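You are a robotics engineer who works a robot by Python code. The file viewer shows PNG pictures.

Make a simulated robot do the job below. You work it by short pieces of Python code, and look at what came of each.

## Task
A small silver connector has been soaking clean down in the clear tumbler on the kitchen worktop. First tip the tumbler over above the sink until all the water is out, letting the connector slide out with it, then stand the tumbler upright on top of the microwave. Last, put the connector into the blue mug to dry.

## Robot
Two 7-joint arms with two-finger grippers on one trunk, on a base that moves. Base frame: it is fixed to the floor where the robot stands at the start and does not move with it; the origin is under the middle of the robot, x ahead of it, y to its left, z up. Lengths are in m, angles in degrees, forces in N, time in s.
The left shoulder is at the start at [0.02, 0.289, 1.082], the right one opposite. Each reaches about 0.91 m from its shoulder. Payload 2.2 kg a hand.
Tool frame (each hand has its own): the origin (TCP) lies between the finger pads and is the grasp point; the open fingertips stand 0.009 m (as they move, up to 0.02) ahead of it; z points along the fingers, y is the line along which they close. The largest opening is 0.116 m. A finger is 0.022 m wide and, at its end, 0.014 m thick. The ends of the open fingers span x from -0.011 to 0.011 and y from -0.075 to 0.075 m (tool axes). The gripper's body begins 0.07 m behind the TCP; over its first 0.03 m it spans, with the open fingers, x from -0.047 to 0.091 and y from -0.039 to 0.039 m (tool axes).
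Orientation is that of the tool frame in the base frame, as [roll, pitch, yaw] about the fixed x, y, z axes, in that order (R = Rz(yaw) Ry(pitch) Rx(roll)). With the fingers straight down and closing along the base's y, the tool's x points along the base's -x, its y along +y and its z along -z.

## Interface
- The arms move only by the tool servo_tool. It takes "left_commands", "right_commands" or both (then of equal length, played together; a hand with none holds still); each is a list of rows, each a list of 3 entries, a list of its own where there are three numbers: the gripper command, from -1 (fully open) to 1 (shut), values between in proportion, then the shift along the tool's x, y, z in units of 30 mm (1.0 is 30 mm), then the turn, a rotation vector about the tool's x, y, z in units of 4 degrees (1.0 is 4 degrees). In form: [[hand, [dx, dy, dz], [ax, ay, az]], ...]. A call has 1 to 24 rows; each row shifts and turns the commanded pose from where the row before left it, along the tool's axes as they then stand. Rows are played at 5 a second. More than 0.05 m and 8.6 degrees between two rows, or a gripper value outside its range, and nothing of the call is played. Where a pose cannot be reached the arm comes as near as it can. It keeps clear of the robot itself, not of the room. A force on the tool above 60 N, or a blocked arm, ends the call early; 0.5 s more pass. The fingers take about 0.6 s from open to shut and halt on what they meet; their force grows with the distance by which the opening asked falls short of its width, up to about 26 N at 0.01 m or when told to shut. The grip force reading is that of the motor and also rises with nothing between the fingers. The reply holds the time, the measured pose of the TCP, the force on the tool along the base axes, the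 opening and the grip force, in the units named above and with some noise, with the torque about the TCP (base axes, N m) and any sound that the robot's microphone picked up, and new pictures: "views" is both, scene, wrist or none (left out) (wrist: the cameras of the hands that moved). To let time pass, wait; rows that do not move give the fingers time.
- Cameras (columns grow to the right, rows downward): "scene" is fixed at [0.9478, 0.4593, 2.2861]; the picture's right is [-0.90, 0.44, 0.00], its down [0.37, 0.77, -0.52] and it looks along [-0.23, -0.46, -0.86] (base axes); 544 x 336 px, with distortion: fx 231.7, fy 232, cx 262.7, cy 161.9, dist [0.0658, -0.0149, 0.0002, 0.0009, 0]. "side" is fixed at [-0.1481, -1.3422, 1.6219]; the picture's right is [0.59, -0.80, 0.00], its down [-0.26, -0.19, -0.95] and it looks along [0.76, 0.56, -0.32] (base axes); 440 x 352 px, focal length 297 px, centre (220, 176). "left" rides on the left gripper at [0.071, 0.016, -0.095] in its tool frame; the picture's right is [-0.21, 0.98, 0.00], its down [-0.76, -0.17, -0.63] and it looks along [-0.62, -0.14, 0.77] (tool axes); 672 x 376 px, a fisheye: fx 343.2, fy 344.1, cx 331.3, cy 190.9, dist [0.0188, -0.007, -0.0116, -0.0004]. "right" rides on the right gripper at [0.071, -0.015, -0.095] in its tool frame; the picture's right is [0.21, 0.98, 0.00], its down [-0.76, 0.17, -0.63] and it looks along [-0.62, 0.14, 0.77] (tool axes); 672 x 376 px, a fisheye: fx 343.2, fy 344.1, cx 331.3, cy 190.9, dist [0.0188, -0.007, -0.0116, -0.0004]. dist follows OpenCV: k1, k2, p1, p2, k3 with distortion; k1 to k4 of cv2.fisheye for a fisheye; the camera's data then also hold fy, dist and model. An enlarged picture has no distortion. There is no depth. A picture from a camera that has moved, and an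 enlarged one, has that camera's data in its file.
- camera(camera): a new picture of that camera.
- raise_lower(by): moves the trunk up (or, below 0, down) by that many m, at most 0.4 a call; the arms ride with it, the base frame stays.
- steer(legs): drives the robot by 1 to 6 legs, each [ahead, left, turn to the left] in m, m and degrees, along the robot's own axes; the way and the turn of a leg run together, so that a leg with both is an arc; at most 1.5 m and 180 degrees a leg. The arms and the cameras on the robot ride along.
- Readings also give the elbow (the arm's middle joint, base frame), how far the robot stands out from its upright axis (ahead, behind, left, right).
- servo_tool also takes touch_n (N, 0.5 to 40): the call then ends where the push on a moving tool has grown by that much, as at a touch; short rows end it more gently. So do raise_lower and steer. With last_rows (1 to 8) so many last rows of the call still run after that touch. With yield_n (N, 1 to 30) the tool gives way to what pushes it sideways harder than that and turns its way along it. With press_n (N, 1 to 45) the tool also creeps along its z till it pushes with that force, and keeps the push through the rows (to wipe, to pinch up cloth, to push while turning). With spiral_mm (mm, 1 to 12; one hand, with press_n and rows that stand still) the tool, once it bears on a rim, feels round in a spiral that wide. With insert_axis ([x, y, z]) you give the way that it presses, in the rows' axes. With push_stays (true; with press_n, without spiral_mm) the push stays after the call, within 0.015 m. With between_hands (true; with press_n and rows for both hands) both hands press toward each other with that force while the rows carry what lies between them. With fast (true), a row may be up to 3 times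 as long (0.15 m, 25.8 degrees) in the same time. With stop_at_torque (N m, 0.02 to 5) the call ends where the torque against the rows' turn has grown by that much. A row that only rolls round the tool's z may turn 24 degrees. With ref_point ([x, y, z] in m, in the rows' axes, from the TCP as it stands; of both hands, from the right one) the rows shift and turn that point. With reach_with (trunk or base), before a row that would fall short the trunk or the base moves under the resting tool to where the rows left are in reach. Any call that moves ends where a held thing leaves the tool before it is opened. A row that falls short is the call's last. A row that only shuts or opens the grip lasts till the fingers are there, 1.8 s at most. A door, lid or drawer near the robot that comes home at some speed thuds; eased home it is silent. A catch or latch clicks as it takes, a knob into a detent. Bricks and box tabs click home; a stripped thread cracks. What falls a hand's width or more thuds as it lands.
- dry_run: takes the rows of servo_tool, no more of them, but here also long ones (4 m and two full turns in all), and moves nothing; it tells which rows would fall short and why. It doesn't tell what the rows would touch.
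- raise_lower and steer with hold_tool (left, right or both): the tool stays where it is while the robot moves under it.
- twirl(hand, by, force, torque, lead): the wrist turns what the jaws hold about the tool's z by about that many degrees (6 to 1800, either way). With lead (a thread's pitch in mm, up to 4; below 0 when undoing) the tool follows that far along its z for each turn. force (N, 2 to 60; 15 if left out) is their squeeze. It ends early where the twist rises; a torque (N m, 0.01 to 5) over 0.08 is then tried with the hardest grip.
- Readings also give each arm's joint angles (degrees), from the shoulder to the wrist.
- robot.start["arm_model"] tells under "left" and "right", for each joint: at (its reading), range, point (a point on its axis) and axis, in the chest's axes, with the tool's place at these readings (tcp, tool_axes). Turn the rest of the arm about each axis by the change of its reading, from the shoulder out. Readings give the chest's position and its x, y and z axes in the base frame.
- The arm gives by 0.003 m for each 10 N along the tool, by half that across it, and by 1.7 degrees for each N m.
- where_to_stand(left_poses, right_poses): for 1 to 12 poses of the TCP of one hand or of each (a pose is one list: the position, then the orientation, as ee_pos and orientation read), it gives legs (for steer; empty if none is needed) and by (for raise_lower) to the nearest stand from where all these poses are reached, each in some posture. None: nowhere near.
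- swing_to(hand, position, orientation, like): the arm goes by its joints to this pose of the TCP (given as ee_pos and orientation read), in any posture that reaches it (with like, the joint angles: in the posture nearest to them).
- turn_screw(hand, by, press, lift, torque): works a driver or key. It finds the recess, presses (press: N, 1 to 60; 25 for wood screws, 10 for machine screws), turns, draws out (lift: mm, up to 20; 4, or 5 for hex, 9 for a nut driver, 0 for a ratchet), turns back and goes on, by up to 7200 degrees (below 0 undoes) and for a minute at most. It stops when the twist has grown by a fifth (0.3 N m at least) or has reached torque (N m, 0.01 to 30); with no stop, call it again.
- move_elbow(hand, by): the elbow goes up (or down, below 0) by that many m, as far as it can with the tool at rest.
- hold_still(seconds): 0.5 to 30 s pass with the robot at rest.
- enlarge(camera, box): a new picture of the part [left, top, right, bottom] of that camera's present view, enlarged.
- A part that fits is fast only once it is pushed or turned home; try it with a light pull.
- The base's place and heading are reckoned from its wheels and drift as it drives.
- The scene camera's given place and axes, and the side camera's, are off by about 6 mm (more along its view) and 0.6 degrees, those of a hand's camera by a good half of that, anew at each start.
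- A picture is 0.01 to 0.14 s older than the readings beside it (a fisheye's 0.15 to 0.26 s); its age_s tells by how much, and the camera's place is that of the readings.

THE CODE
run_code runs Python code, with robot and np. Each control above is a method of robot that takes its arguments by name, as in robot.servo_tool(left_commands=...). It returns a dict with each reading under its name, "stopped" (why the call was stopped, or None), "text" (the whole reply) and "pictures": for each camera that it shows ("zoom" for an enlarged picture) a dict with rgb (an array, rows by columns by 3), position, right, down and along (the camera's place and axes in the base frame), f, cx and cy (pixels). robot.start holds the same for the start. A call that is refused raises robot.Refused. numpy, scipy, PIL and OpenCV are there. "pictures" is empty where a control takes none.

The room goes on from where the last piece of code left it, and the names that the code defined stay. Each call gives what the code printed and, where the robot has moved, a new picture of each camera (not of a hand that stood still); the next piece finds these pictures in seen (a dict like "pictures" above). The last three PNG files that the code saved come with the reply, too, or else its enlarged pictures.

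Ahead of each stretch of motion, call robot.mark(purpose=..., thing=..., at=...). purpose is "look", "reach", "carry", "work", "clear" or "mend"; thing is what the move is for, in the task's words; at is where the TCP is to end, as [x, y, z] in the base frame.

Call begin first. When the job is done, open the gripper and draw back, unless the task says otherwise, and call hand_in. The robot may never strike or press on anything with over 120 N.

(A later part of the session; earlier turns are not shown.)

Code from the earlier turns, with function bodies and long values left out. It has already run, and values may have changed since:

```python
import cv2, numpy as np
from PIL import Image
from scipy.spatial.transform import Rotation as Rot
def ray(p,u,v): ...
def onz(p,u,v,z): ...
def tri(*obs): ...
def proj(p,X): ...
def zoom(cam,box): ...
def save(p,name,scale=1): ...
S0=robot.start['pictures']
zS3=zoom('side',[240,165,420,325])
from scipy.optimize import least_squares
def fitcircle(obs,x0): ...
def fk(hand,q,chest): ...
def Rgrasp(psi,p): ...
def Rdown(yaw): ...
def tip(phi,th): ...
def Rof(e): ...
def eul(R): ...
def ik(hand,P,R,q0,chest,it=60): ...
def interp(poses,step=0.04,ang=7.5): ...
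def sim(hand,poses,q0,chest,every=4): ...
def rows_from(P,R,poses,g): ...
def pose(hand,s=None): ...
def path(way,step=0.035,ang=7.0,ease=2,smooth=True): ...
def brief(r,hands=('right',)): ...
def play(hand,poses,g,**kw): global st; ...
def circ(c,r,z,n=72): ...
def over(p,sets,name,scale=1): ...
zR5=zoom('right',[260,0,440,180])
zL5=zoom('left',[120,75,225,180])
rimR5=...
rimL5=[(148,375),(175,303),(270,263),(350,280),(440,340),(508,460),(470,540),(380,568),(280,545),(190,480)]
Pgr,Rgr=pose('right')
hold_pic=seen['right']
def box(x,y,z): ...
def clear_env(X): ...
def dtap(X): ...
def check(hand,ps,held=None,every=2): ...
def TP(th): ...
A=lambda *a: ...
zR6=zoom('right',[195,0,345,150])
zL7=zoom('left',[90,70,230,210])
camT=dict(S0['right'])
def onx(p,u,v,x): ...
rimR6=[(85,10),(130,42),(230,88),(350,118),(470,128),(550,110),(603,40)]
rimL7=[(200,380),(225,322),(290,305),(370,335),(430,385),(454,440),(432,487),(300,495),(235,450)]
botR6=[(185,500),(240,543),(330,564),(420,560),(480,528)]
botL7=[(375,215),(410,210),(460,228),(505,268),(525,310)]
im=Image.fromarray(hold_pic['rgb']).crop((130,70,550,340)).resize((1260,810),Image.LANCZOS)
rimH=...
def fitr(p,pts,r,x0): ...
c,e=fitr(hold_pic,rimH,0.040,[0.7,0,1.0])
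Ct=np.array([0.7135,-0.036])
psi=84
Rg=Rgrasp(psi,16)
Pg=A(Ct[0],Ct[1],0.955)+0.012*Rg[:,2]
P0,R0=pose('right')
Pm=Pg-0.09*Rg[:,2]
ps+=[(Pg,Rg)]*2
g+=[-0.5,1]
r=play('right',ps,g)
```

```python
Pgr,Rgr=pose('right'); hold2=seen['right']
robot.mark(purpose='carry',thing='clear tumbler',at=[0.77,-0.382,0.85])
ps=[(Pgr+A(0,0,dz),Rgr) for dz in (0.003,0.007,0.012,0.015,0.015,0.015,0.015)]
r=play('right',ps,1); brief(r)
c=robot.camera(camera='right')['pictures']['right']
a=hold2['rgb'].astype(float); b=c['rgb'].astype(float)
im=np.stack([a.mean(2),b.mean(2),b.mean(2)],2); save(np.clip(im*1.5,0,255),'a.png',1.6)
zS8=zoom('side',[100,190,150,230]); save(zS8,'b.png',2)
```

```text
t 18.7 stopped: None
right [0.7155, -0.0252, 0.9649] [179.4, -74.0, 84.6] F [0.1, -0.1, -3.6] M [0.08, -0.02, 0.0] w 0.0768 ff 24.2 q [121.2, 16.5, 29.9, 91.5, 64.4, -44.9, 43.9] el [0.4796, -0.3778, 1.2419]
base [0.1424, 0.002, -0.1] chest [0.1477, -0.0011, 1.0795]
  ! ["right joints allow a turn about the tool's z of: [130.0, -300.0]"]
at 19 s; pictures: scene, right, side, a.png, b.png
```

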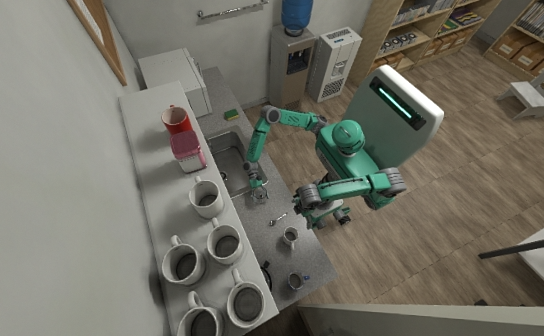

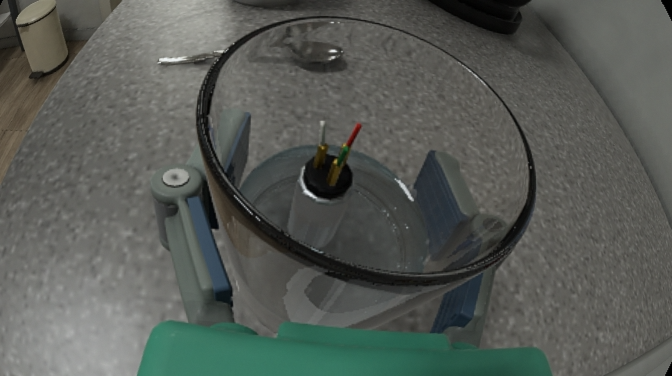

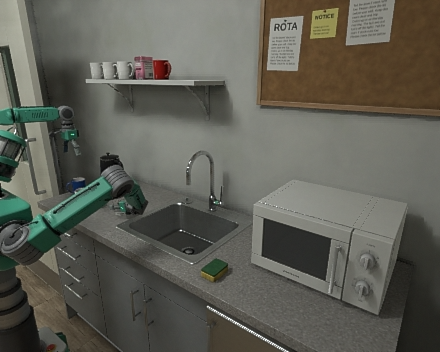

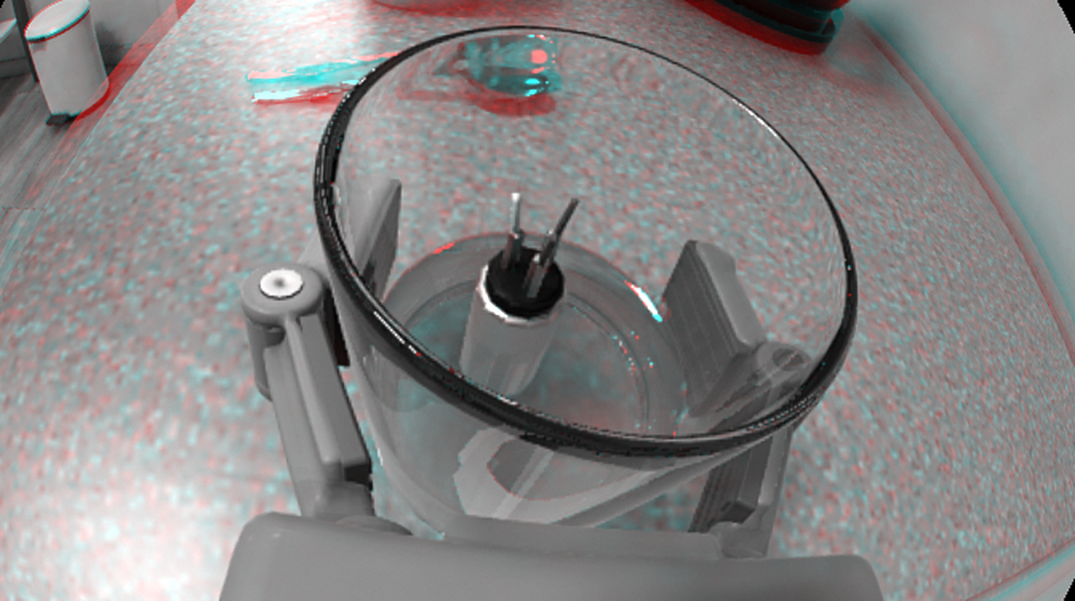

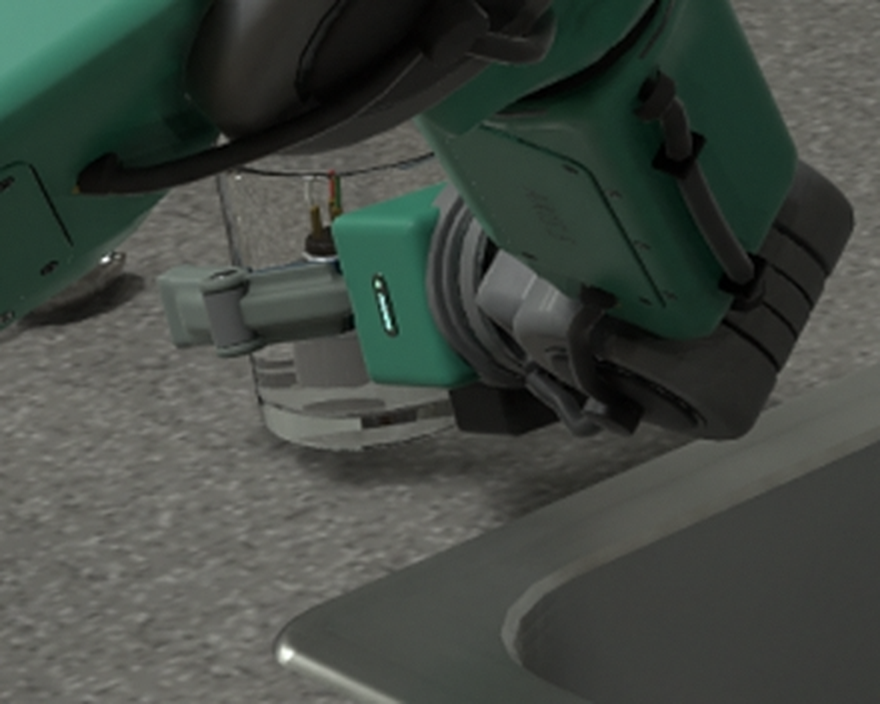

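```python
tum_w=np.vstack([circ(Ct+[0.0005,0.0],0.035,0.909,16),circ(Ct+[0.0005,0.0],0.040,1.002,16)])
tum_t=(tum_w-Pgr)@Rgr; u_t=Rgr.T@np.array([0,0,1.])
Rp=Rgr.copy()
def TP(th): return tip(84,th)@Rp
way1=[pose('right'),(A(0.719,-0.06,0.976),Rp),(A(0.738,-0.19,0.978),Rp),(A(0.758,-0.295,0.965),TP(8)),(A(0.766,-0.35,0.91),TP(26))]
ps1=path(way1,step=0.02,ang=4,ease=3); print(len(ps1))
way2=[way1[-1],(A(0.768,-0.375,0.85),TP(48)),(A(0.768,-0.38,0.822),TP(75)),(A(0.768,-0.382,0.817),TP(100)),(A(0.768,-0.385,0.83),TP(125))]
ps2=path(way2,step=0.02,ang=3.5,ease=2); print(len(ps2))
check('right',ps1+ps2,tum_t,3)
d=robot.dry_run(right_commands=rows_from(*pose('right'),way1[1:]+way2[1:],1)); print(d['text'])
if 'every row is in reach' in d['text']:
    r=play('right',ps1,1); brief(r)
```

```text
22
31
0 [ 0.716 -0.03   0.967] [121  16  29  91  64 -46  45] held 0.013 body 0.029 arm 0.059 tap 0.251 0.187 
3 [ 0.72  -0.071  0.976] [123  20  26  91  61 -50  47] held 0.023 body 0.039 arm 0.070 tap 0.213 0.156 
6 [ 0.728 -0.128  0.978] [124  23  22  88  56 -56  49] held 0.024 body 0.048 arm 0.074 tap 0.166 0.123 
9 [ 0.737 -0.186  0.978] [124  27  18  84  52 -62  51] held 0.024 body 0.050 arm 0.078 tap 0.125 0.103 
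12 [ 0.748 -0.245  0.974] [124  28  13  78  47 -68  55] held 0.061 body 0.052 arm 0.092 tap 0.098 0.094 
15 [ 0.758 -0.298  0.964] [122  29   9  71  43 -73  57] held 0.067 body 0.049 arm 0.102 tap 0.074 0.102 
18 [ 0.764 -0.335  0.933] [121  26   4  66  38 -72  59] held 0.071 body 0.041 arm 0.111 tap 0.067 0.104 
21 [ 0.766 -0.35   0.91 ] [120  24   1  65  36 -70  59] held 0.073 body 0.039 arm 0.107 tap 0.072 0.104 
24 [ 0.767 -0.36   0.887] [119  22  -1  65  33 -67  60] held 0.073 body 0.039 arm 0.104 tap 0.084 0.100 
27 [ 0.768 -0.372  0.859] [119  17  -5  65  30 -62  62] held 0.074 body 0.041 arm 0.101 tap 0.107 0.090 
30 [ 0.768 -0.377  0.842] [118  12  -9  67  27 -57  65] held 0.066 body 0.041 arm 0.103 tap 0.113 0.074 
33 [ 0.768 -0.379  0.83 ] [118   5 -13  68  25 -54  69] held 0.058 body 0.042 arm 0.103 tap 0.123 0.064 
36 [ 0.768 -0.38   0.822] [117  -1 -18  69  22 -51  75] held 0.056 body 0.042 arm 0.102 tap 0.137 0.062 
39 [ 0.768 -0.381  0.819] [115  -8 -23  69  19 -50  81] held 0.059 body 0.042 arm 0.098 tap 0.131 0.071 
42 [ 0.768 -0.382  0.817] [112 -15 -29  68  15 -51  87] held 0.053 body 0.042 arm 0.090 tap 0.134 0.091 
45 [ 0.768 -0.382  0.818] [108 -20 -34  66  10 -53  94] held 0.045 body 0.041 arm 0.076 tap 0.145 0.117 
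48 [ 0.768 -0.384  0.822] [105 -23 -35  64   1 -56 103] held 0.042 body 0.041 arm 0.047 tap 0.160 0.144 
51 [ 0.768 -0.385  0.829] [104 -23 -32  61 -13 -61 112] held 0.044 body 0.041 arm 0.020 tap 0.175 0.168 
52 [ 0.768 -0.385  0.83 ] [103 -23 -32  61 -14 -61 113] held 0.045 body 0.041 arm 0.017 tap 0.177 0.171 
every row is in reach
t 24.2 stopped: None
right [0.7641, -0.3488, 0.911] [-179.8, -47.9, 83.5] F [0.0, -0.5, -4.4] M [0.06, -0.04, 0.0] w 0.0768 ff 23.4 q [121.9, 24.3, 0.8, 67.1, 35.6, -69.2, 59.1] el [0.4596, -0.4389, 1.2285]
base [0.1424, 0.002, -0.1] chest [0.1475, -0.0028, 1.0796]
  ! ["right joints allow a turn about the tool's z of: [120.0, -270.0]"]
at 24 s; pictures: scene, right, side
```

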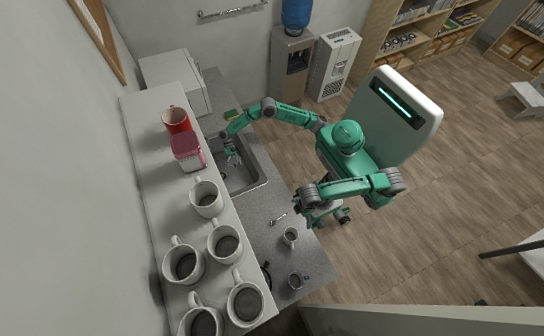

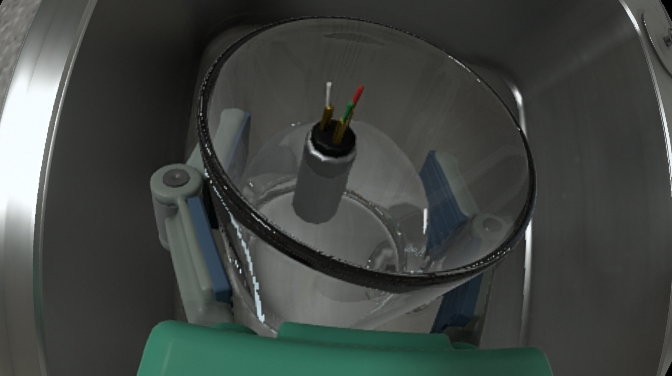

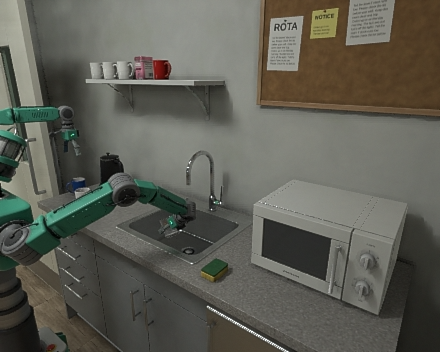

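```python
way2=[pose('right'),(A(0.768,-0.375,0.85),TP(48)),(A(0.768,-0.38,0.822),TP(75)),(A(0.768,-0.382,0.817),TP(98))]
ps2=path(way2,step=0.02,ang=3.4,ease=2); print(len(ps2))
robot.mark(purpose='work',thing='clear tumbler: tip the water and the connector into the sink',at=[0.768,-0.385,0.825])
r=play('right',ps2,1); brief(r)
zS9=zoom('side',[140,190,240,270]); save(zS9,'a.png',2)
```

```text
24
t 30.7 stopped: None
right [0.7705, -0.381, 0.8156] [179.7, 23.9, 84.4] F [-0.5, 0.4, -2.1] M [0.02, -0.01, -0.03] w 0.0763 ff 23.2 q [111.9, -16.4, -28.9, 68.7, 11.6, -50.2, 90.4] el [0.4961, -0.2017, 1.1861]
base [0.1424, 0.002, -0.1] chest [0.1467, -0.0005, 1.0788]
  ! ["right joints allow a turn about the tool's z of: [70.0, -300.0]"]
at 31 s; pictures: scene, right, side, a.png
```

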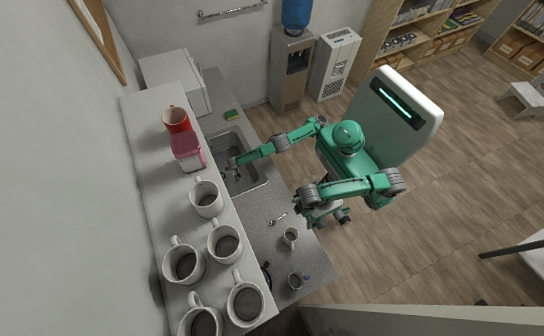

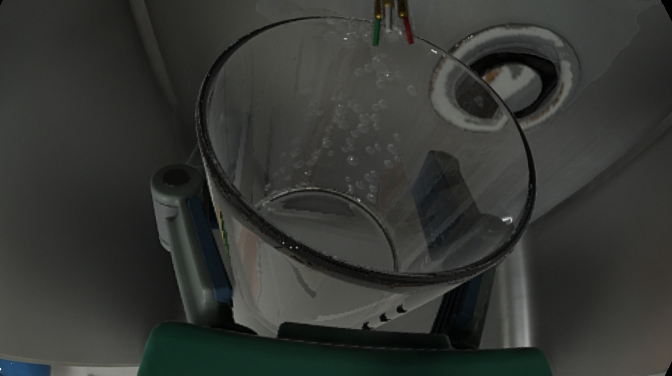

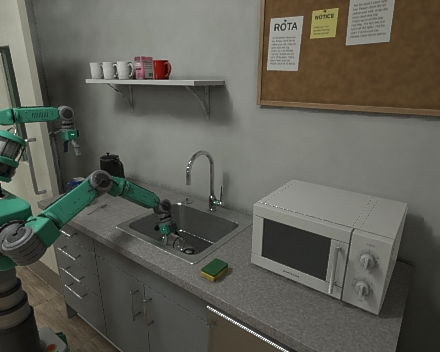

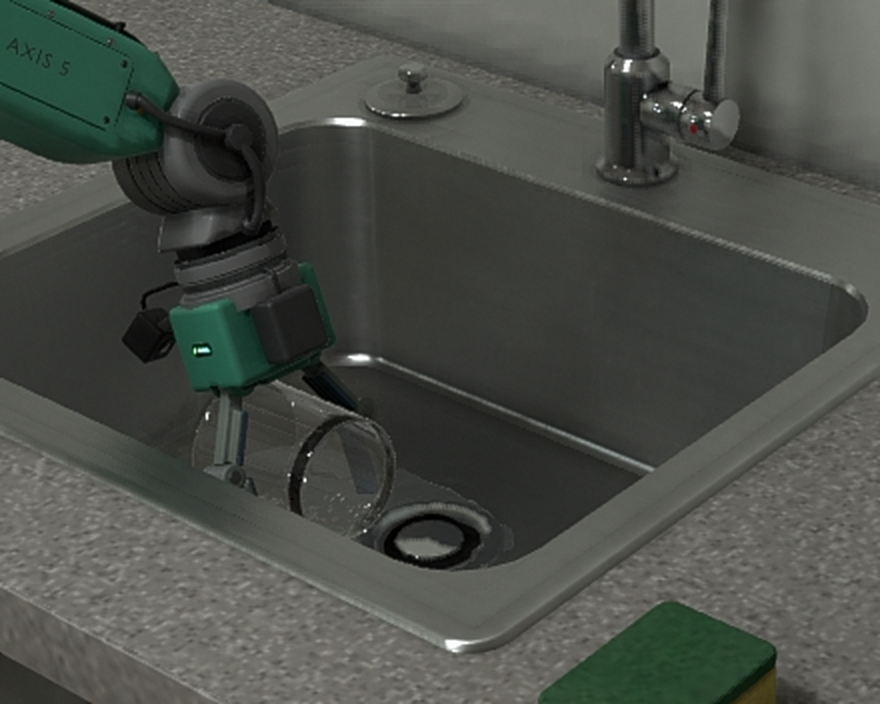

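```python
S3=dict(seen)
zR7=zoom('right',[330,0,450,120]); save(zR7,'b.png')
way3=[pose('right'),(A(0.769,-0.385,0.829),TP(120))]
ps3=path(way3,step=0.02,ang=4.5,ease=2); print(len(ps3))
ps3+=[ps3[-1]]*8
r=play('right',ps3,1); brief(r)
zR8=zoom('right',[190,0,550,340]); save(zR8,'a.png',1.3)
```

```text
7
t 34.7 stopped: None
right [0.7679, -0.3862, 0.8309] [-179.7, 46.3, 83.9] F [0.4, 0.0, -3.2] M [0.0, 0.0, 0.01] w 0.0763 ff 22.7 q [107.6, -20.1, -26.6, 63.6, -15.7, -59.1, 113.0] el [0.5005, -0.1782, 1.1567]
base [0.1424, 0.002, -0.1] chest [0.1472, -0.0002, 1.0804]
  ! ["right joints allow a turn about the tool's z of: [30.0, -300.0]"]
at 35 s; pictures: scene, right, side, b.png, a.png
```

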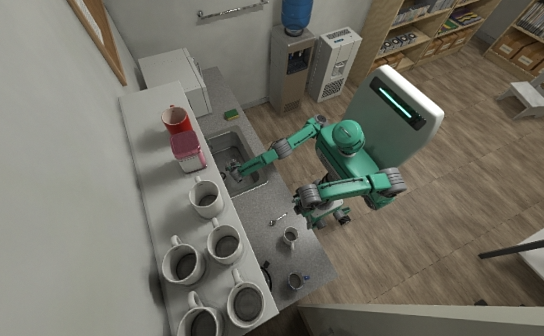

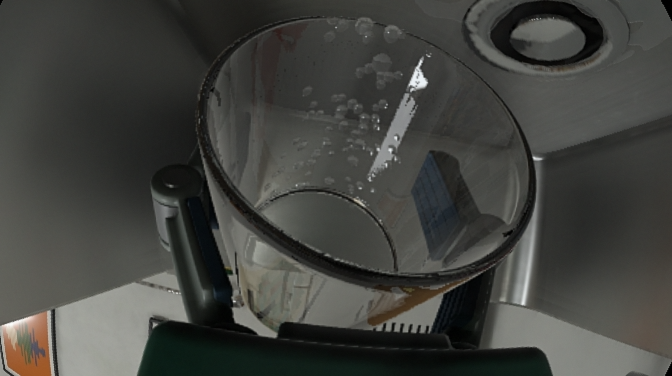

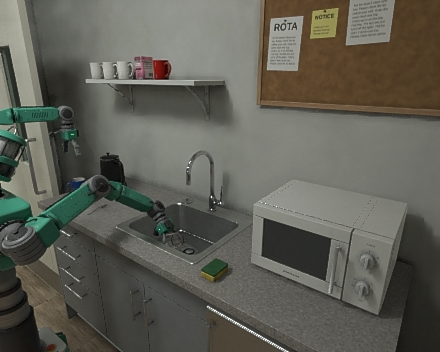

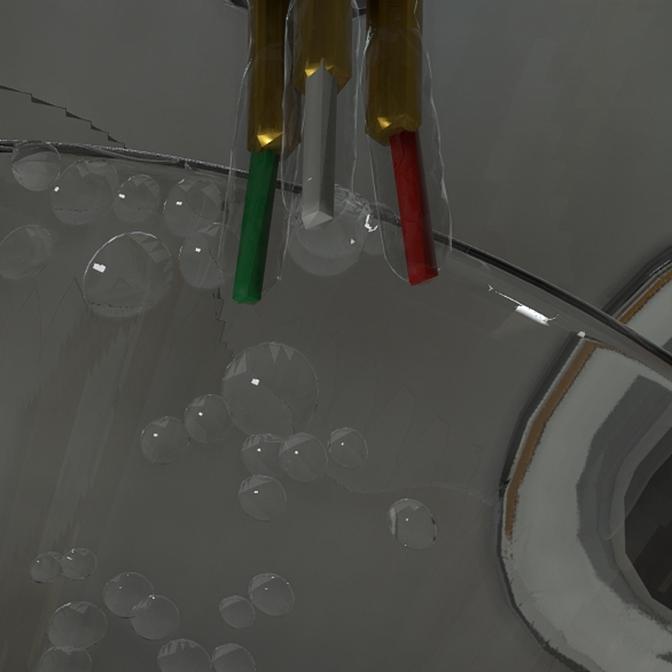

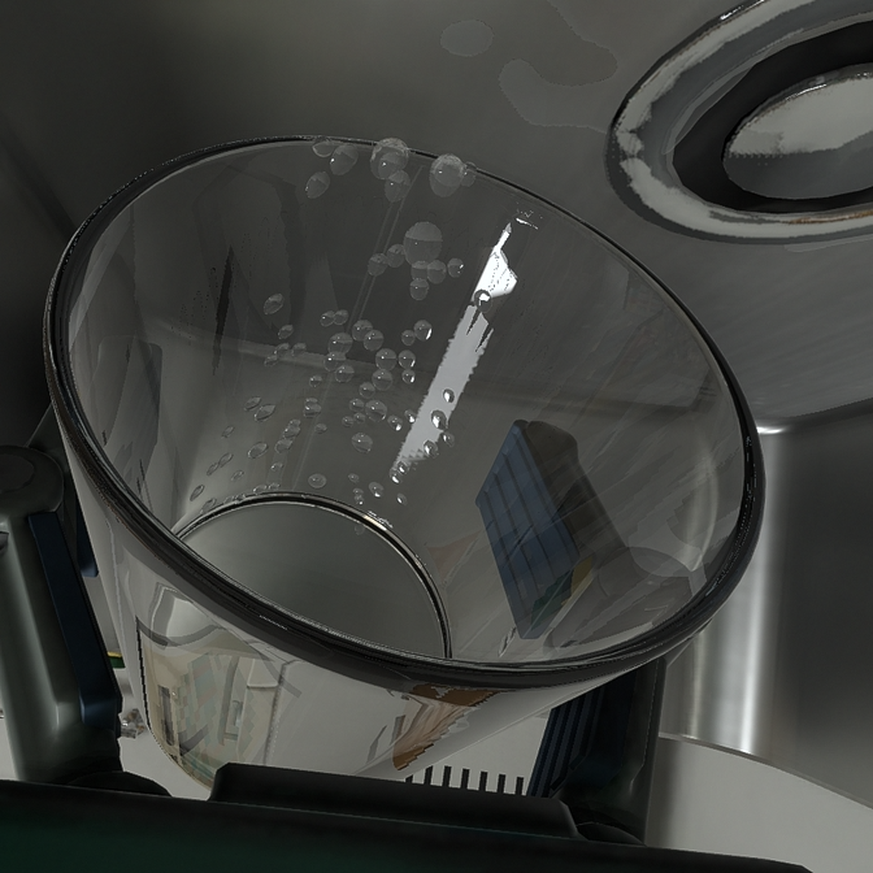

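```python
zC5=zoom('scene',[215,150,265,190]); save(zC5,'a.png',1.8)
zL9=zoom('left',[60,130,150,220]); save(zL9,'b.png',1.3)
zS10=zoom('side',[155,220,205,260]); save(zS10,'c.png',2)
print(proj(zC5,A(0.78,-0.33,0.745))*1.8,proj(zL9,A(0.78,-0.33,0.745))*1.3,proj(zS10,A(0.78,-0.33,0.745))*2)
```

```text
[[438.4229 427.3865]] [[526.2964 238.7924]] [[259.2375 568.6285]]
at 35 s; pictures: a.png, b.png, c.png
```

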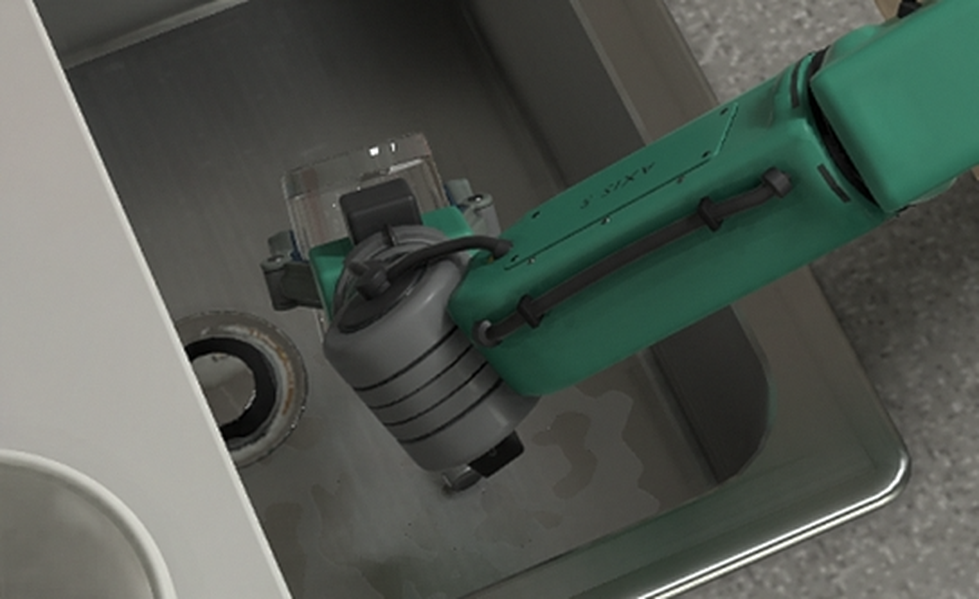

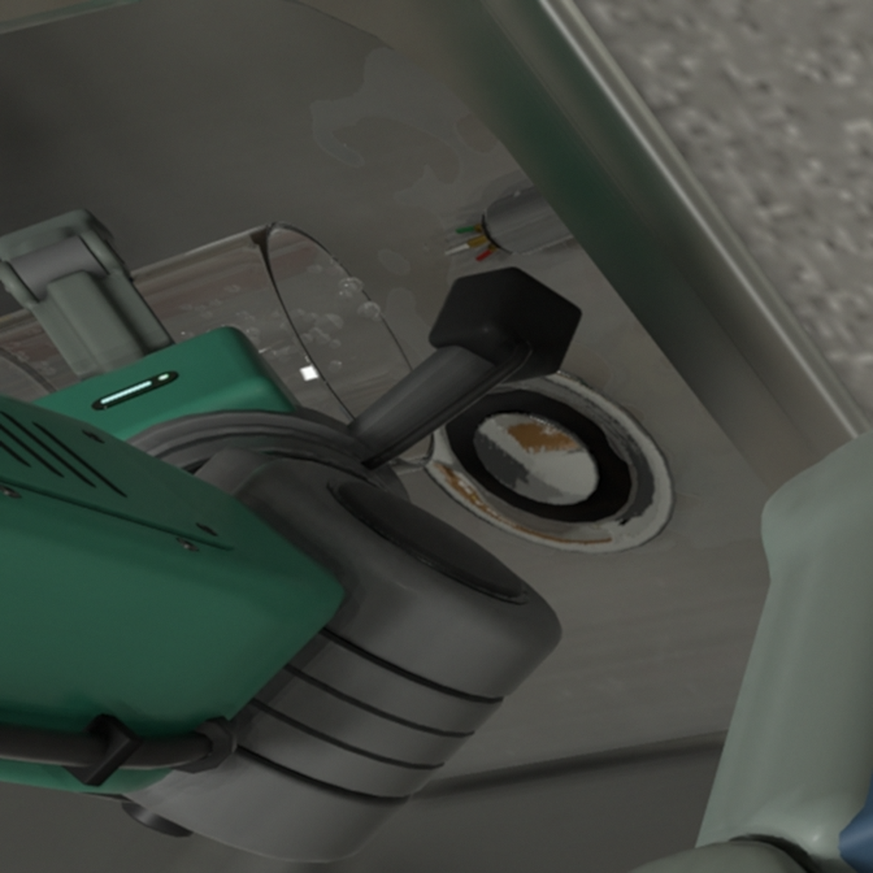

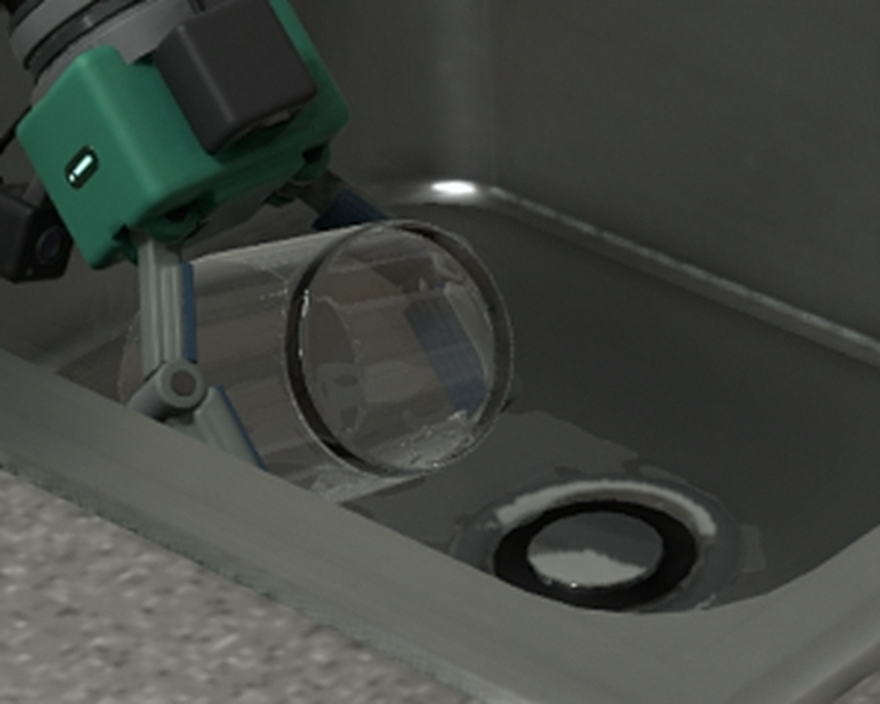

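```python
def UP(psi): return Rot.from_euler('z',psi-84,degrees=True).as_matrix()@Rp
way4=[pose('right'),(A(0.767,-0.38,0.86),TP(85)),(A(0.755,-0.365,0.935),TP(42)),(A(0.735,-0.37,1.05),tip(72,10)@UP(72)),(A(0.715,-0.42,1.19),UP(48)),(A(0.72,-0.45,1.275),UP(28))]
ps4=path(way4,step=0.035,ang=6.5,ease=2); print(len(ps4))
check('right',ps4,tum_t,2)
ext=[(A(0.85,-0.45,1.26),UP(25)),(A(0.85,-0.45,1.22),UP(25)),(A(0.73,-0.50,1.27),UP(25))]
d=robot.dry_run(right_commands=rows_from(*pose('right'),way4[1:]+ext,1)); print(d['text'])
```

```text
27
0 [ 0.768 -0.386  0.832] [107 -19 -26  63 -14 -59 111] held 0.050 body 0.041 arm 0.043 tap 0.158 0.147 
2 [ 0.768 -0.385  0.839] [112 -15 -22  66  -9 -55 105] held 0.064 body 0.041 arm 0.085 tap 0.132 0.111 
4 [ 0.767 -0.382  0.85 ] [118  -8 -16  69  -4 -52  97] held 0.073 body 0.041 arm 0.116 tap 0.107 0.074 
6 [ 0.767 -0.379  0.864] [122   1 -10  70   0 -52  90] held 0.072 body 0.041 arm 0.135 tap 0.096 0.048 
8 [ 0.764 -0.374  0.882] [125   9  -4  71   4 -54  84] held 0.070 body 0.038 arm 0.147 tap 0.091 0.042 
10 [ 0.76  -0.368  0.905] [127  17   1  71   8 -57  79] held 0.066 body 0.035 arm 0.154 tap 0.074 0.054 
12 [ 0.756 -0.365  0.932] [128  25   6  70  12 -62  74] held 0.061 body 0.031 arm 0.158 tap 0.077 0.079 
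14 [ 0.749 -0.366  0.967] [131  32   9  73  17 -63  73] held 0.061 body 0.042 arm 0.158 tap 0.078 0.115 
16 [ 0.741 -0.368  1.011] [135  39  11  77  22 -63  73] held 0.079 body 0.082 arm 0.163 tap 0.085 0.152 
18 [ 0.733 -0.372  1.063] [142  45  12  82  27 -60  75] held 0.118 body 0.134 arm 0.179 tap 0.071 0.187 
20 [ 0.721 -0.395  1.128] [155  48   6  89  29 -51  81] held 0.178 body 0.196 arm 0.229 tap 0.073 0.233 
22 [ 0.715 -0.421  1.194] [167  49   1  93  32 -43  87] held 0.240 body 0.256 arm 0.279 tap 0.099 0.273 
24 [ 0.717 -0.441  1.249] [170  23 -21  95  68 -50  75] held 0.296 body 0.311 arm 0.335 tap 0.131 0.299 
26 [ 0.72  -0.45   1.275] [170  16 -26  94  75 -50  77] held 0.322 body 0.337 arm 0.360 tap 0.149 0.309 
every row is in reach
at 35 s; pictures: scene, side
```

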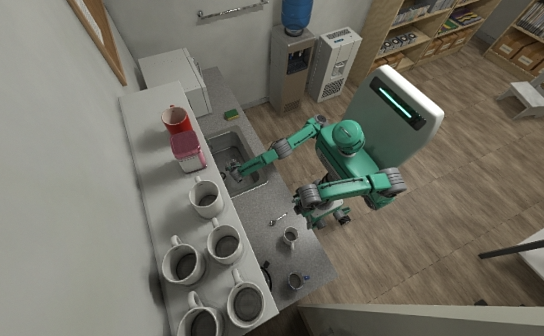

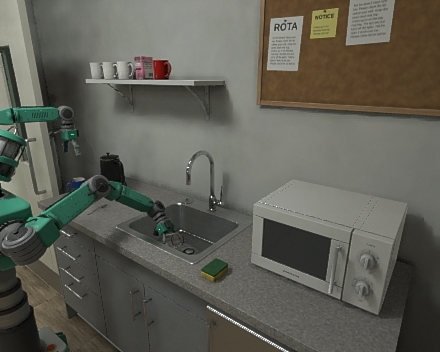

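```python
way4=[pose('right'),(A(0.763,-0.38,0.85),TP(85)),(A(0.755,-0.365,0.92),TP(42)),(A(0.733,-0.37,1.04),tip(72,10)@UP(72)),(A(0.715,-0.415,1.18),UP(50)),(A(0.725,-0.44,1.27),UP(32))]
ps4=path(way4,step=0.04,ang=7.2,ease=2); print(len(ps4))
robot.mark(purpose='carry',thing='clear tumbler: onto the top of the microwave',at=[0.85,-0.96,1.222])
r=play('right',ps4,1); brief(r)
S4=r
if not r['stopped']:
    zS11=zoom('side',[150,100,310,228]); save(zS11,'a.png',2)
    zL10=zoom('left',[75,130,135,190]); save(zL10,'b.png')
    zC6=zoom('scene',[220,160,260,190]); save(zC6,'c.png',1.8)
```

```text
24
t 40.8 stopped: None
right [0.724, -0.4386, 1.2694] [-179.8, -74.0, 31.8] F [-0.3, 0.2, -3.1] M [0.02, -0.06, 0.0] w 0.0768 ff 23.5 q [170.7, 59.3, 21.6, 93.4, -21.5, -29.6, 141.1] el [0.225, -0.593, 1.2703]
base [0.1424, 0.002, -0.1] chest [0.1453, -0.0025, 1.0803]
  ! ["right joints allow a turn about the tool's z of: [30.0, -340.0]"]
at 41 s; pictures: scene, right, side, a.png, b.png, c.png
```

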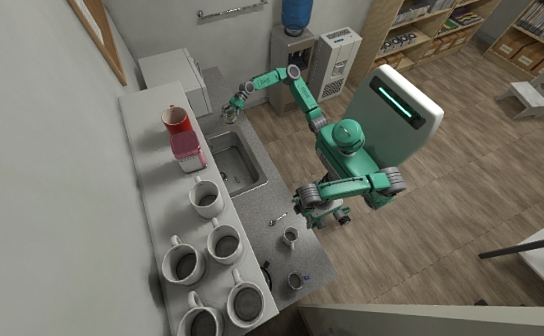

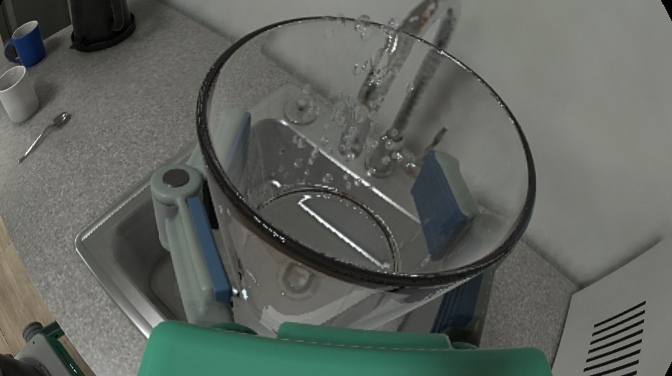

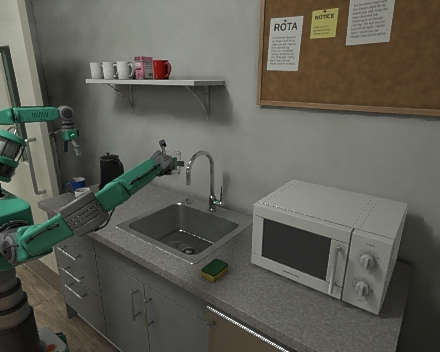

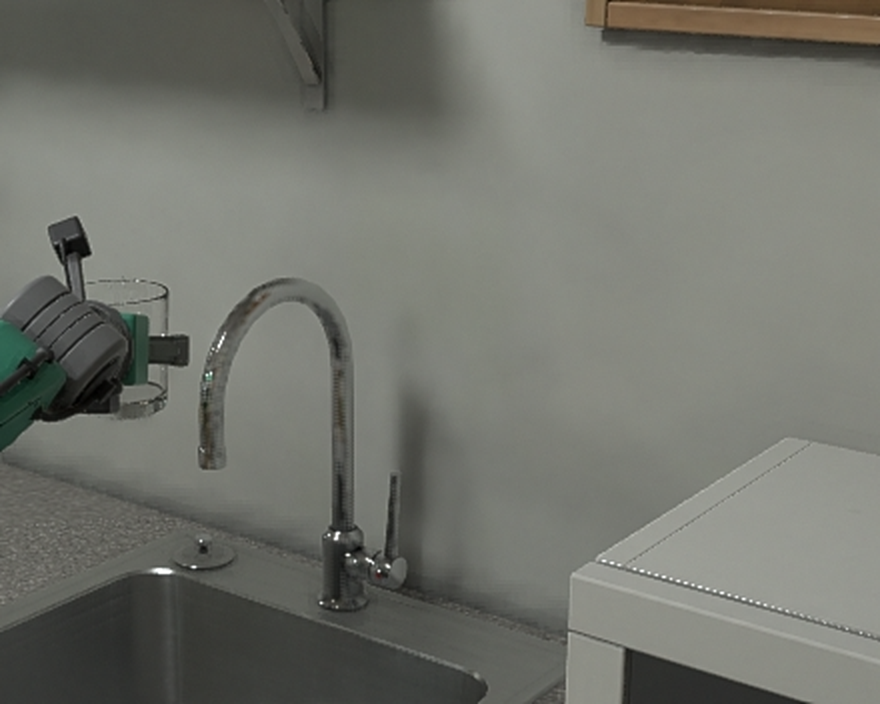

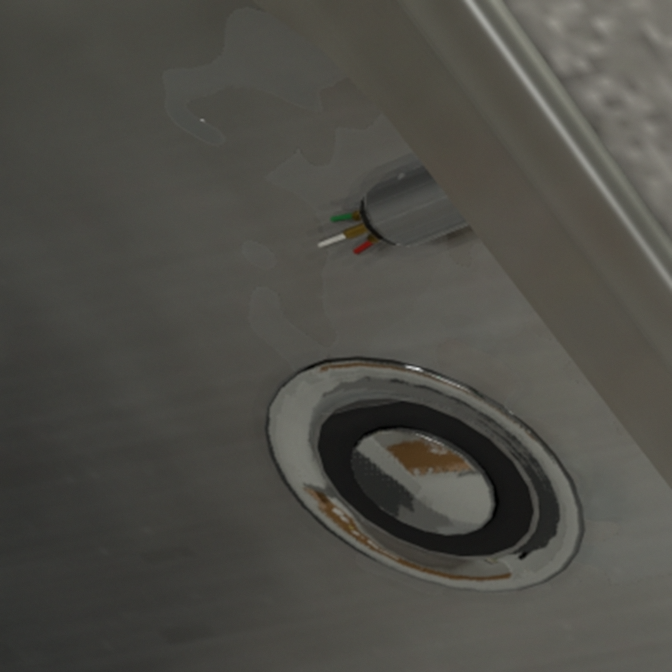

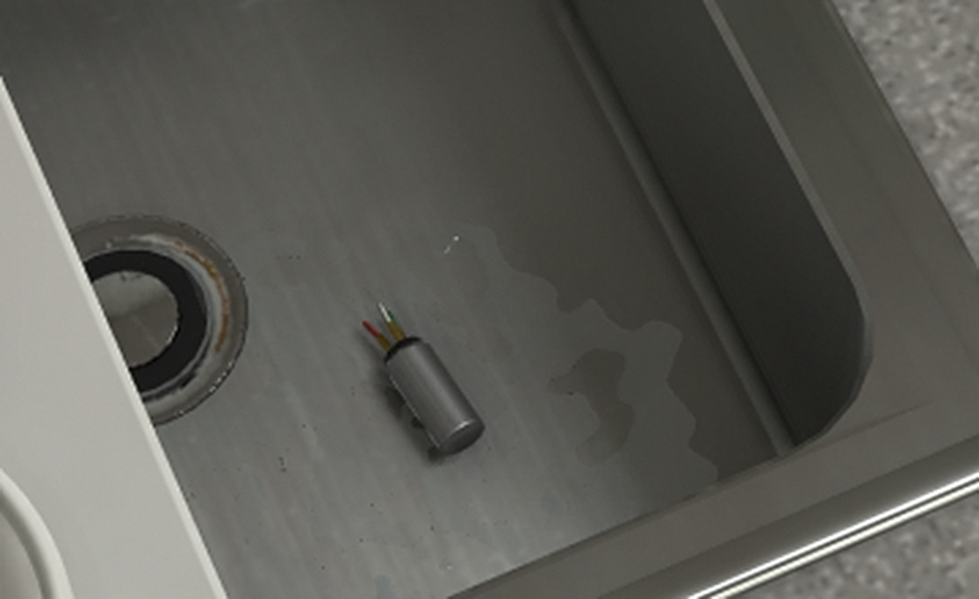

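```python
print('connector far end',onz(zC6,462/1.8,436/1.8,0.745),'body top',onz(zC6,404/1.8,352/1.8,0.745),'white',tri((zC6,380/1.8,304/1.8),(zL10,320,245)))
ext=[(A(0.85,-0.43,1.245),UP(30)),(A(0.85,-0.43,1.21),UP(30)),(A(0.74,-0.49,1.27),UP(30))]
d=robot.dry_run(right_commands=rows_from(*pose('right'),ext,1)); print(d['text'])
st=robot.steer(legs=[[0,-0.52,0]]); brief(st,('left','right'))
```

```text
connector far end [ 0.7773 -0.2984  0.745 ] body top [ 0.7832 -0.3399  0.745 ] white (array([ 0.783 , -0.3668,  0.7361]), [0.0005, 0.0005])
every row is in reach
t 43.7 stopped: None
left [0.6251, -0.2986, 1.238] [179.8, -0.1, -179.2] F [0.4, 0.7, 0.8] M [-0.01, 0.01, 0.0] w 0.1146 ff 0.0 q [163.5, 4.1, 15.1, 75.9, -7.7, -88.9, 13.6] el [0.2918, -0.2216, 1.4211]
right [0.7305, -0.9596, 1.269] [-179.5, -74.0, 32.4] F [-0.4, 0.0, -2.2] M [0.03, -0.03, 0.02] w 0.0768 ff 23.9 q [170.9, 58.5, 21.5, 93.7, -21.5, -29.1, 141.7] el [0.2324, -1.1157, 1.2725]
base [0.1448, -0.5262, 0.7] chest [0.1472, -0.5345, 1.0806]
at 44 s; pictures: scene, right, left, side
```

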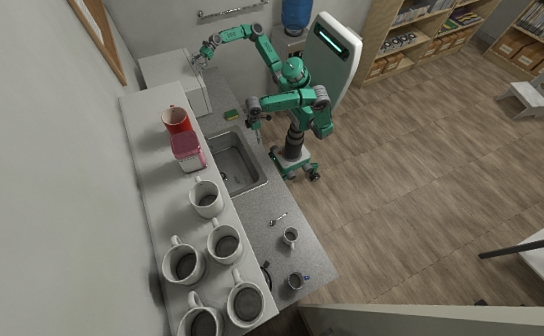

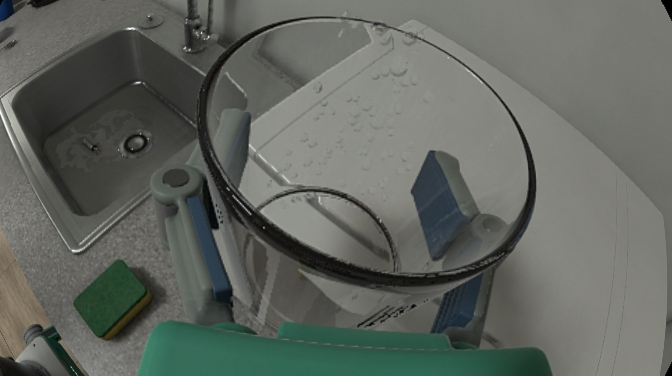

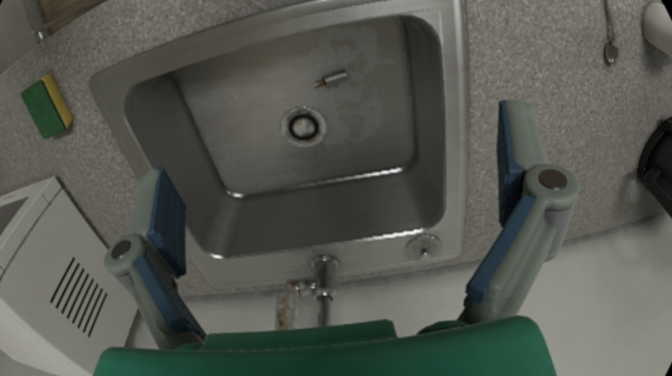

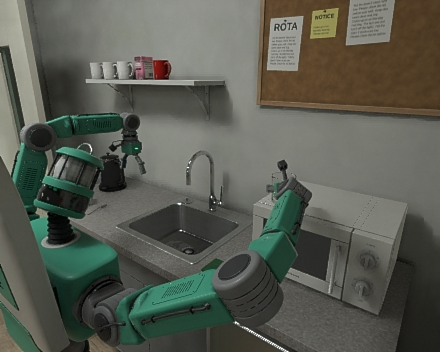

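```python
S5=dict(seen)
zL11=zoom('left',[295,45,365,115]); zR9=zoom('right',[65,115,165,180]); zL12=zoom('left',[0,165,150,376])
print('RL top',tri((S5['right'],412,19),(zS3,139,32)))
print('RR top',tri((S5['right'],664,215),(zS3,391,84)))
print('sink FR corner now',onz(S5['right'],77,252,0.908),onz(S5['left'],90,80,0.908))
```

```text
RL top (array([ 1.0916, -0.8508,  1.1738]), [0.0051, 0.0051])
RR top (array([ 1.0821, -1.303 ,  1.179 ]), [0.0052, 0.0052])
sink FR corner now [ 0.6185 -0.6593  0.908 ] [ 0.6089 -0.6682  0.908 ]
at 44 s; pictures: 075_zoom.png, 076_zoom.png, 077_zoom.png
```

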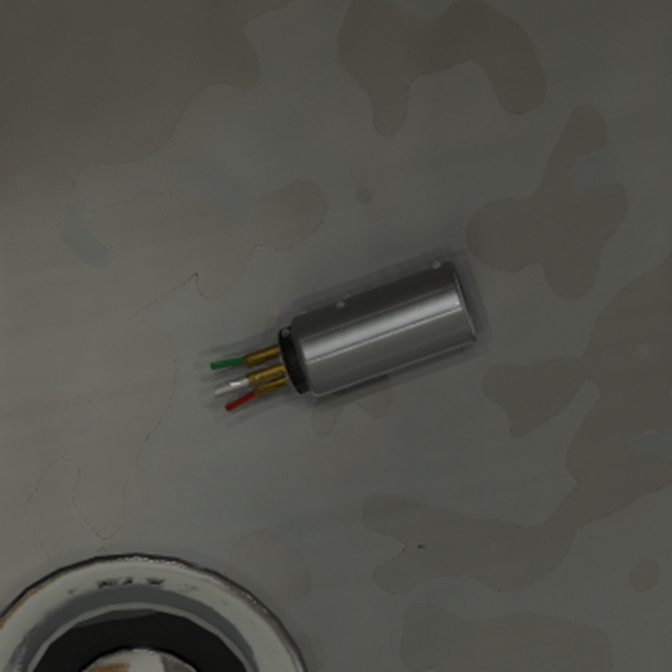

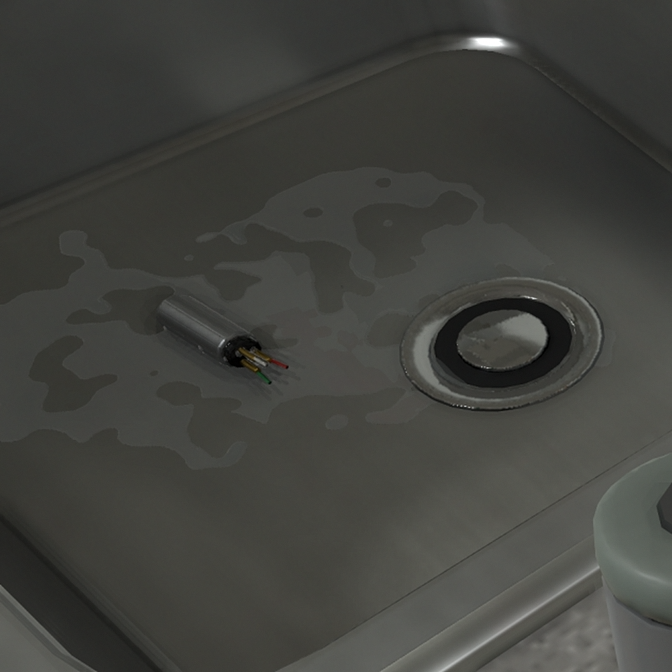

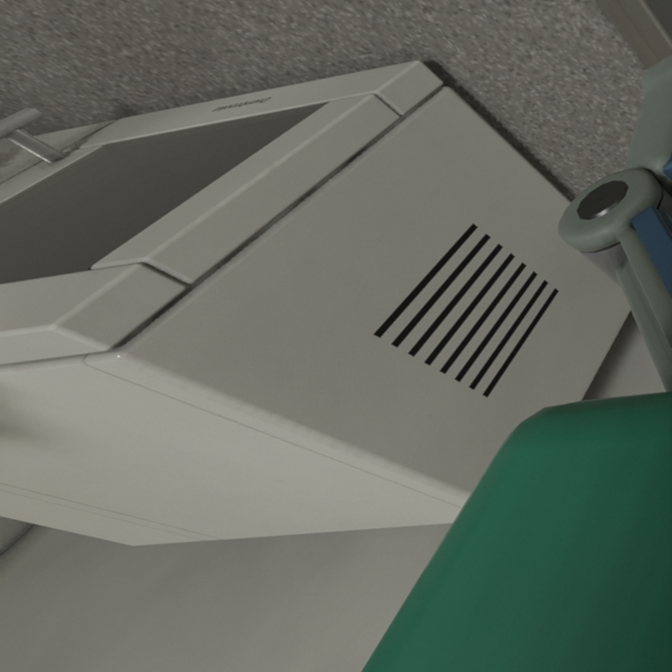

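```python
Rm=UP(32)
Pm=A(0.862,-0.978,1.236)
ps=path([pose('right'),(A(0.83,-0.974,1.258),Rm),(Pm,Rm)],step=0.025,ease=2)
check('right',ps,None,3)
d=robot.dry_run(right_commands=rows_from(*pose('right'),ps+[(Pm-A(0,0,0.03),Rm)],1)); print(d['text'])
robot.mark(purpose='carry',thing='clear tumbler: onto the top of the microwave',at=[0.862,-0.978,1.22])
if 'every row is in reach' in d['text']:
    r=play('right',ps,1); brief(r)
    if not r['stopped']:
        P,R=pose('right')
        r=play('right',[(P-A(0,0,0.003*k),R) for k in range(1,11)],1,touch_n=3.5); brief(r)
```

```text
0 [ 0.739 -0.961  1.269] [167  55  21  91 -11 -28 133] held 9.000 body 0.331 arm 0.345 tap 0.512 0.676 
3 [ 0.802 -0.97   1.263] [153  51  29  78  -5 -31 126] held 9.000 body 0.326 arm 0.334 tap 0.505 0.659 
6 [ 0.856 -0.977  1.241] [140  47  36  65  -1 -34 121] held 9.000 body 0.304 arm 0.309 tap 0.503 0.646 
7 [ 0.862 -0.978  1.236] [138  47  37  64  -1 -34 120] held 9.000 body 0.298 arm 0.304 tap 0.503 0.645 
every row is in reach
t 46.2 stopped: None
right [0.8625, -0.9769, 1.2374] [179.5, -73.9, 32.2] F [-0.2, -0.1, -2.5] M [0.0, -0.07, 0.01] w 0.0768 ff 23.6 q [139.4, 49.8, 39.7, 65.6, -7.7, -34.1, 124.7] el [0.3538, -1.0747, 1.2569]
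base [0.1465, -0.5239, 0.9] chest [0.1483, -0.5266, 1.0804]
  ! ["right joints allow a turn about the tool's z of: [80.0, -320.0]"]
t 48.1 stopped: stopped in row 7 (right hand): the force on the tool changed by as much as was asked; the commanded pose now lies on the row's line, as far along as the tool got
right [0.8613, -0.9773, 1.2206] [179.7, -74.0, 32.1] F [-0.3, -0.2, -2.0] M [0.03, -0.04, -0.02] w 0.0768 ff 24.0 q [137.6, 51.6, 41.9, 67.2, -10.1, -32.8, 125.0] el [0.3535, -1.0821, 1.2441]
base [0.1464, -0.5239, 0.9] chest [0.1481, -0.5264, 1.0806]
  ! ["right joints allow a turn about the tool's z of: [80.0, -320.0]", "stopped in row 7 (right hand): the force on the tool changed by as much as was asked; the commanded pose now lies on the row's line, as far along as the tool got"]
at 48 s; pictures: scene, right, side
```

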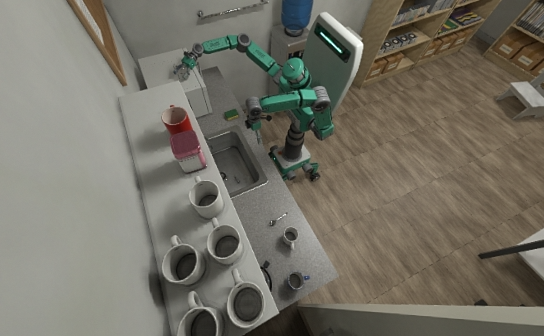

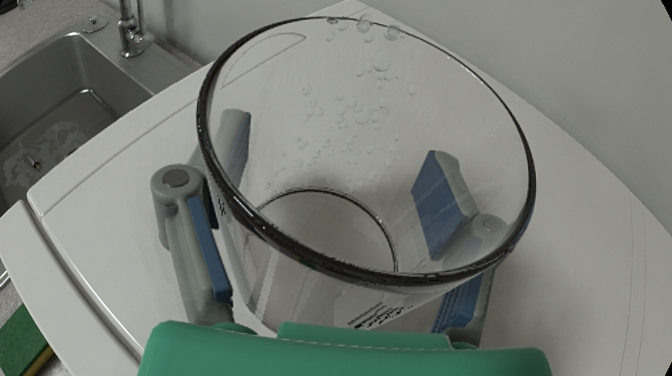

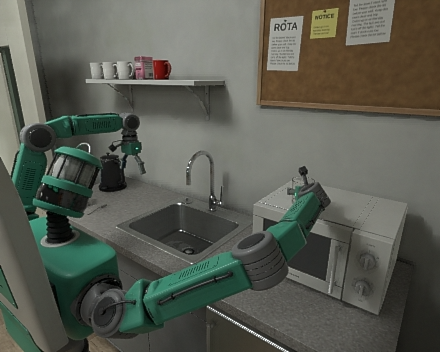

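```python
P,R=pose('right')
Pback=P-0.19*R[:,2]+A(0,0,0.0)
robot.mark(purpose='clear',thing='clear tumbler',at=Pback.tolist())
d=robot.dry_run(right_commands=rows_from(P,R,[(P-0.09*R[:,2],R),(Pback,R)],-1)); print(d['text'])
P1=P-A(0,0,0.0007)
ps=[(P1,R),(P1,R),(P1,R)]; g=[-0.45,-0.7,-1]
p2=path([(P1,R),(Pback,R)],step=0.03,ease=3)
r=play('right',ps+p2,g+[-1]*len(p2)); brief(r,('right','left'))
zR10=zoom('right',[220,0,450,200]); zS12=zoom('side',[265,160,345,224]); save(zR10,'a.png'); save(zS12,'b.png',2)
```

```text
every row is in reach
t 52.6 stopped: None
right [0.7064, -1.0731, 1.2753] [-179.5, -73.8, 31.3] F [-0.1, -1.0, -0.5] M [0.02, 0.06, -0.01] w 0.1144 ff 0.1 q [166.9, 72.7, 35.2, 80.9, -36.1, -48.8, 142.5] el [0.2236, -1.1505, 1.1971]
left [0.6252, -0.2963, 1.2371] [-180.0, 0.0, -179.2] F [0.9, 0.2, 0.5] M [-0.01, 0.0, -0.03] w 0.1146 ff 0.1 q [163.3, 3.5, 15.4, 75.4, -7.5, -89.3, 13.9] el [0.2939, -0.2227, 1.4215]
base [0.1464, -0.5239, 0.9] chest [0.1457, -0.5274, 1.0797]
  ! ["right joints allow a turn about the tool's z of: [30.0, -320.0]"]
at 53 s; pictures: scene, right, side, a.png, b.png
```

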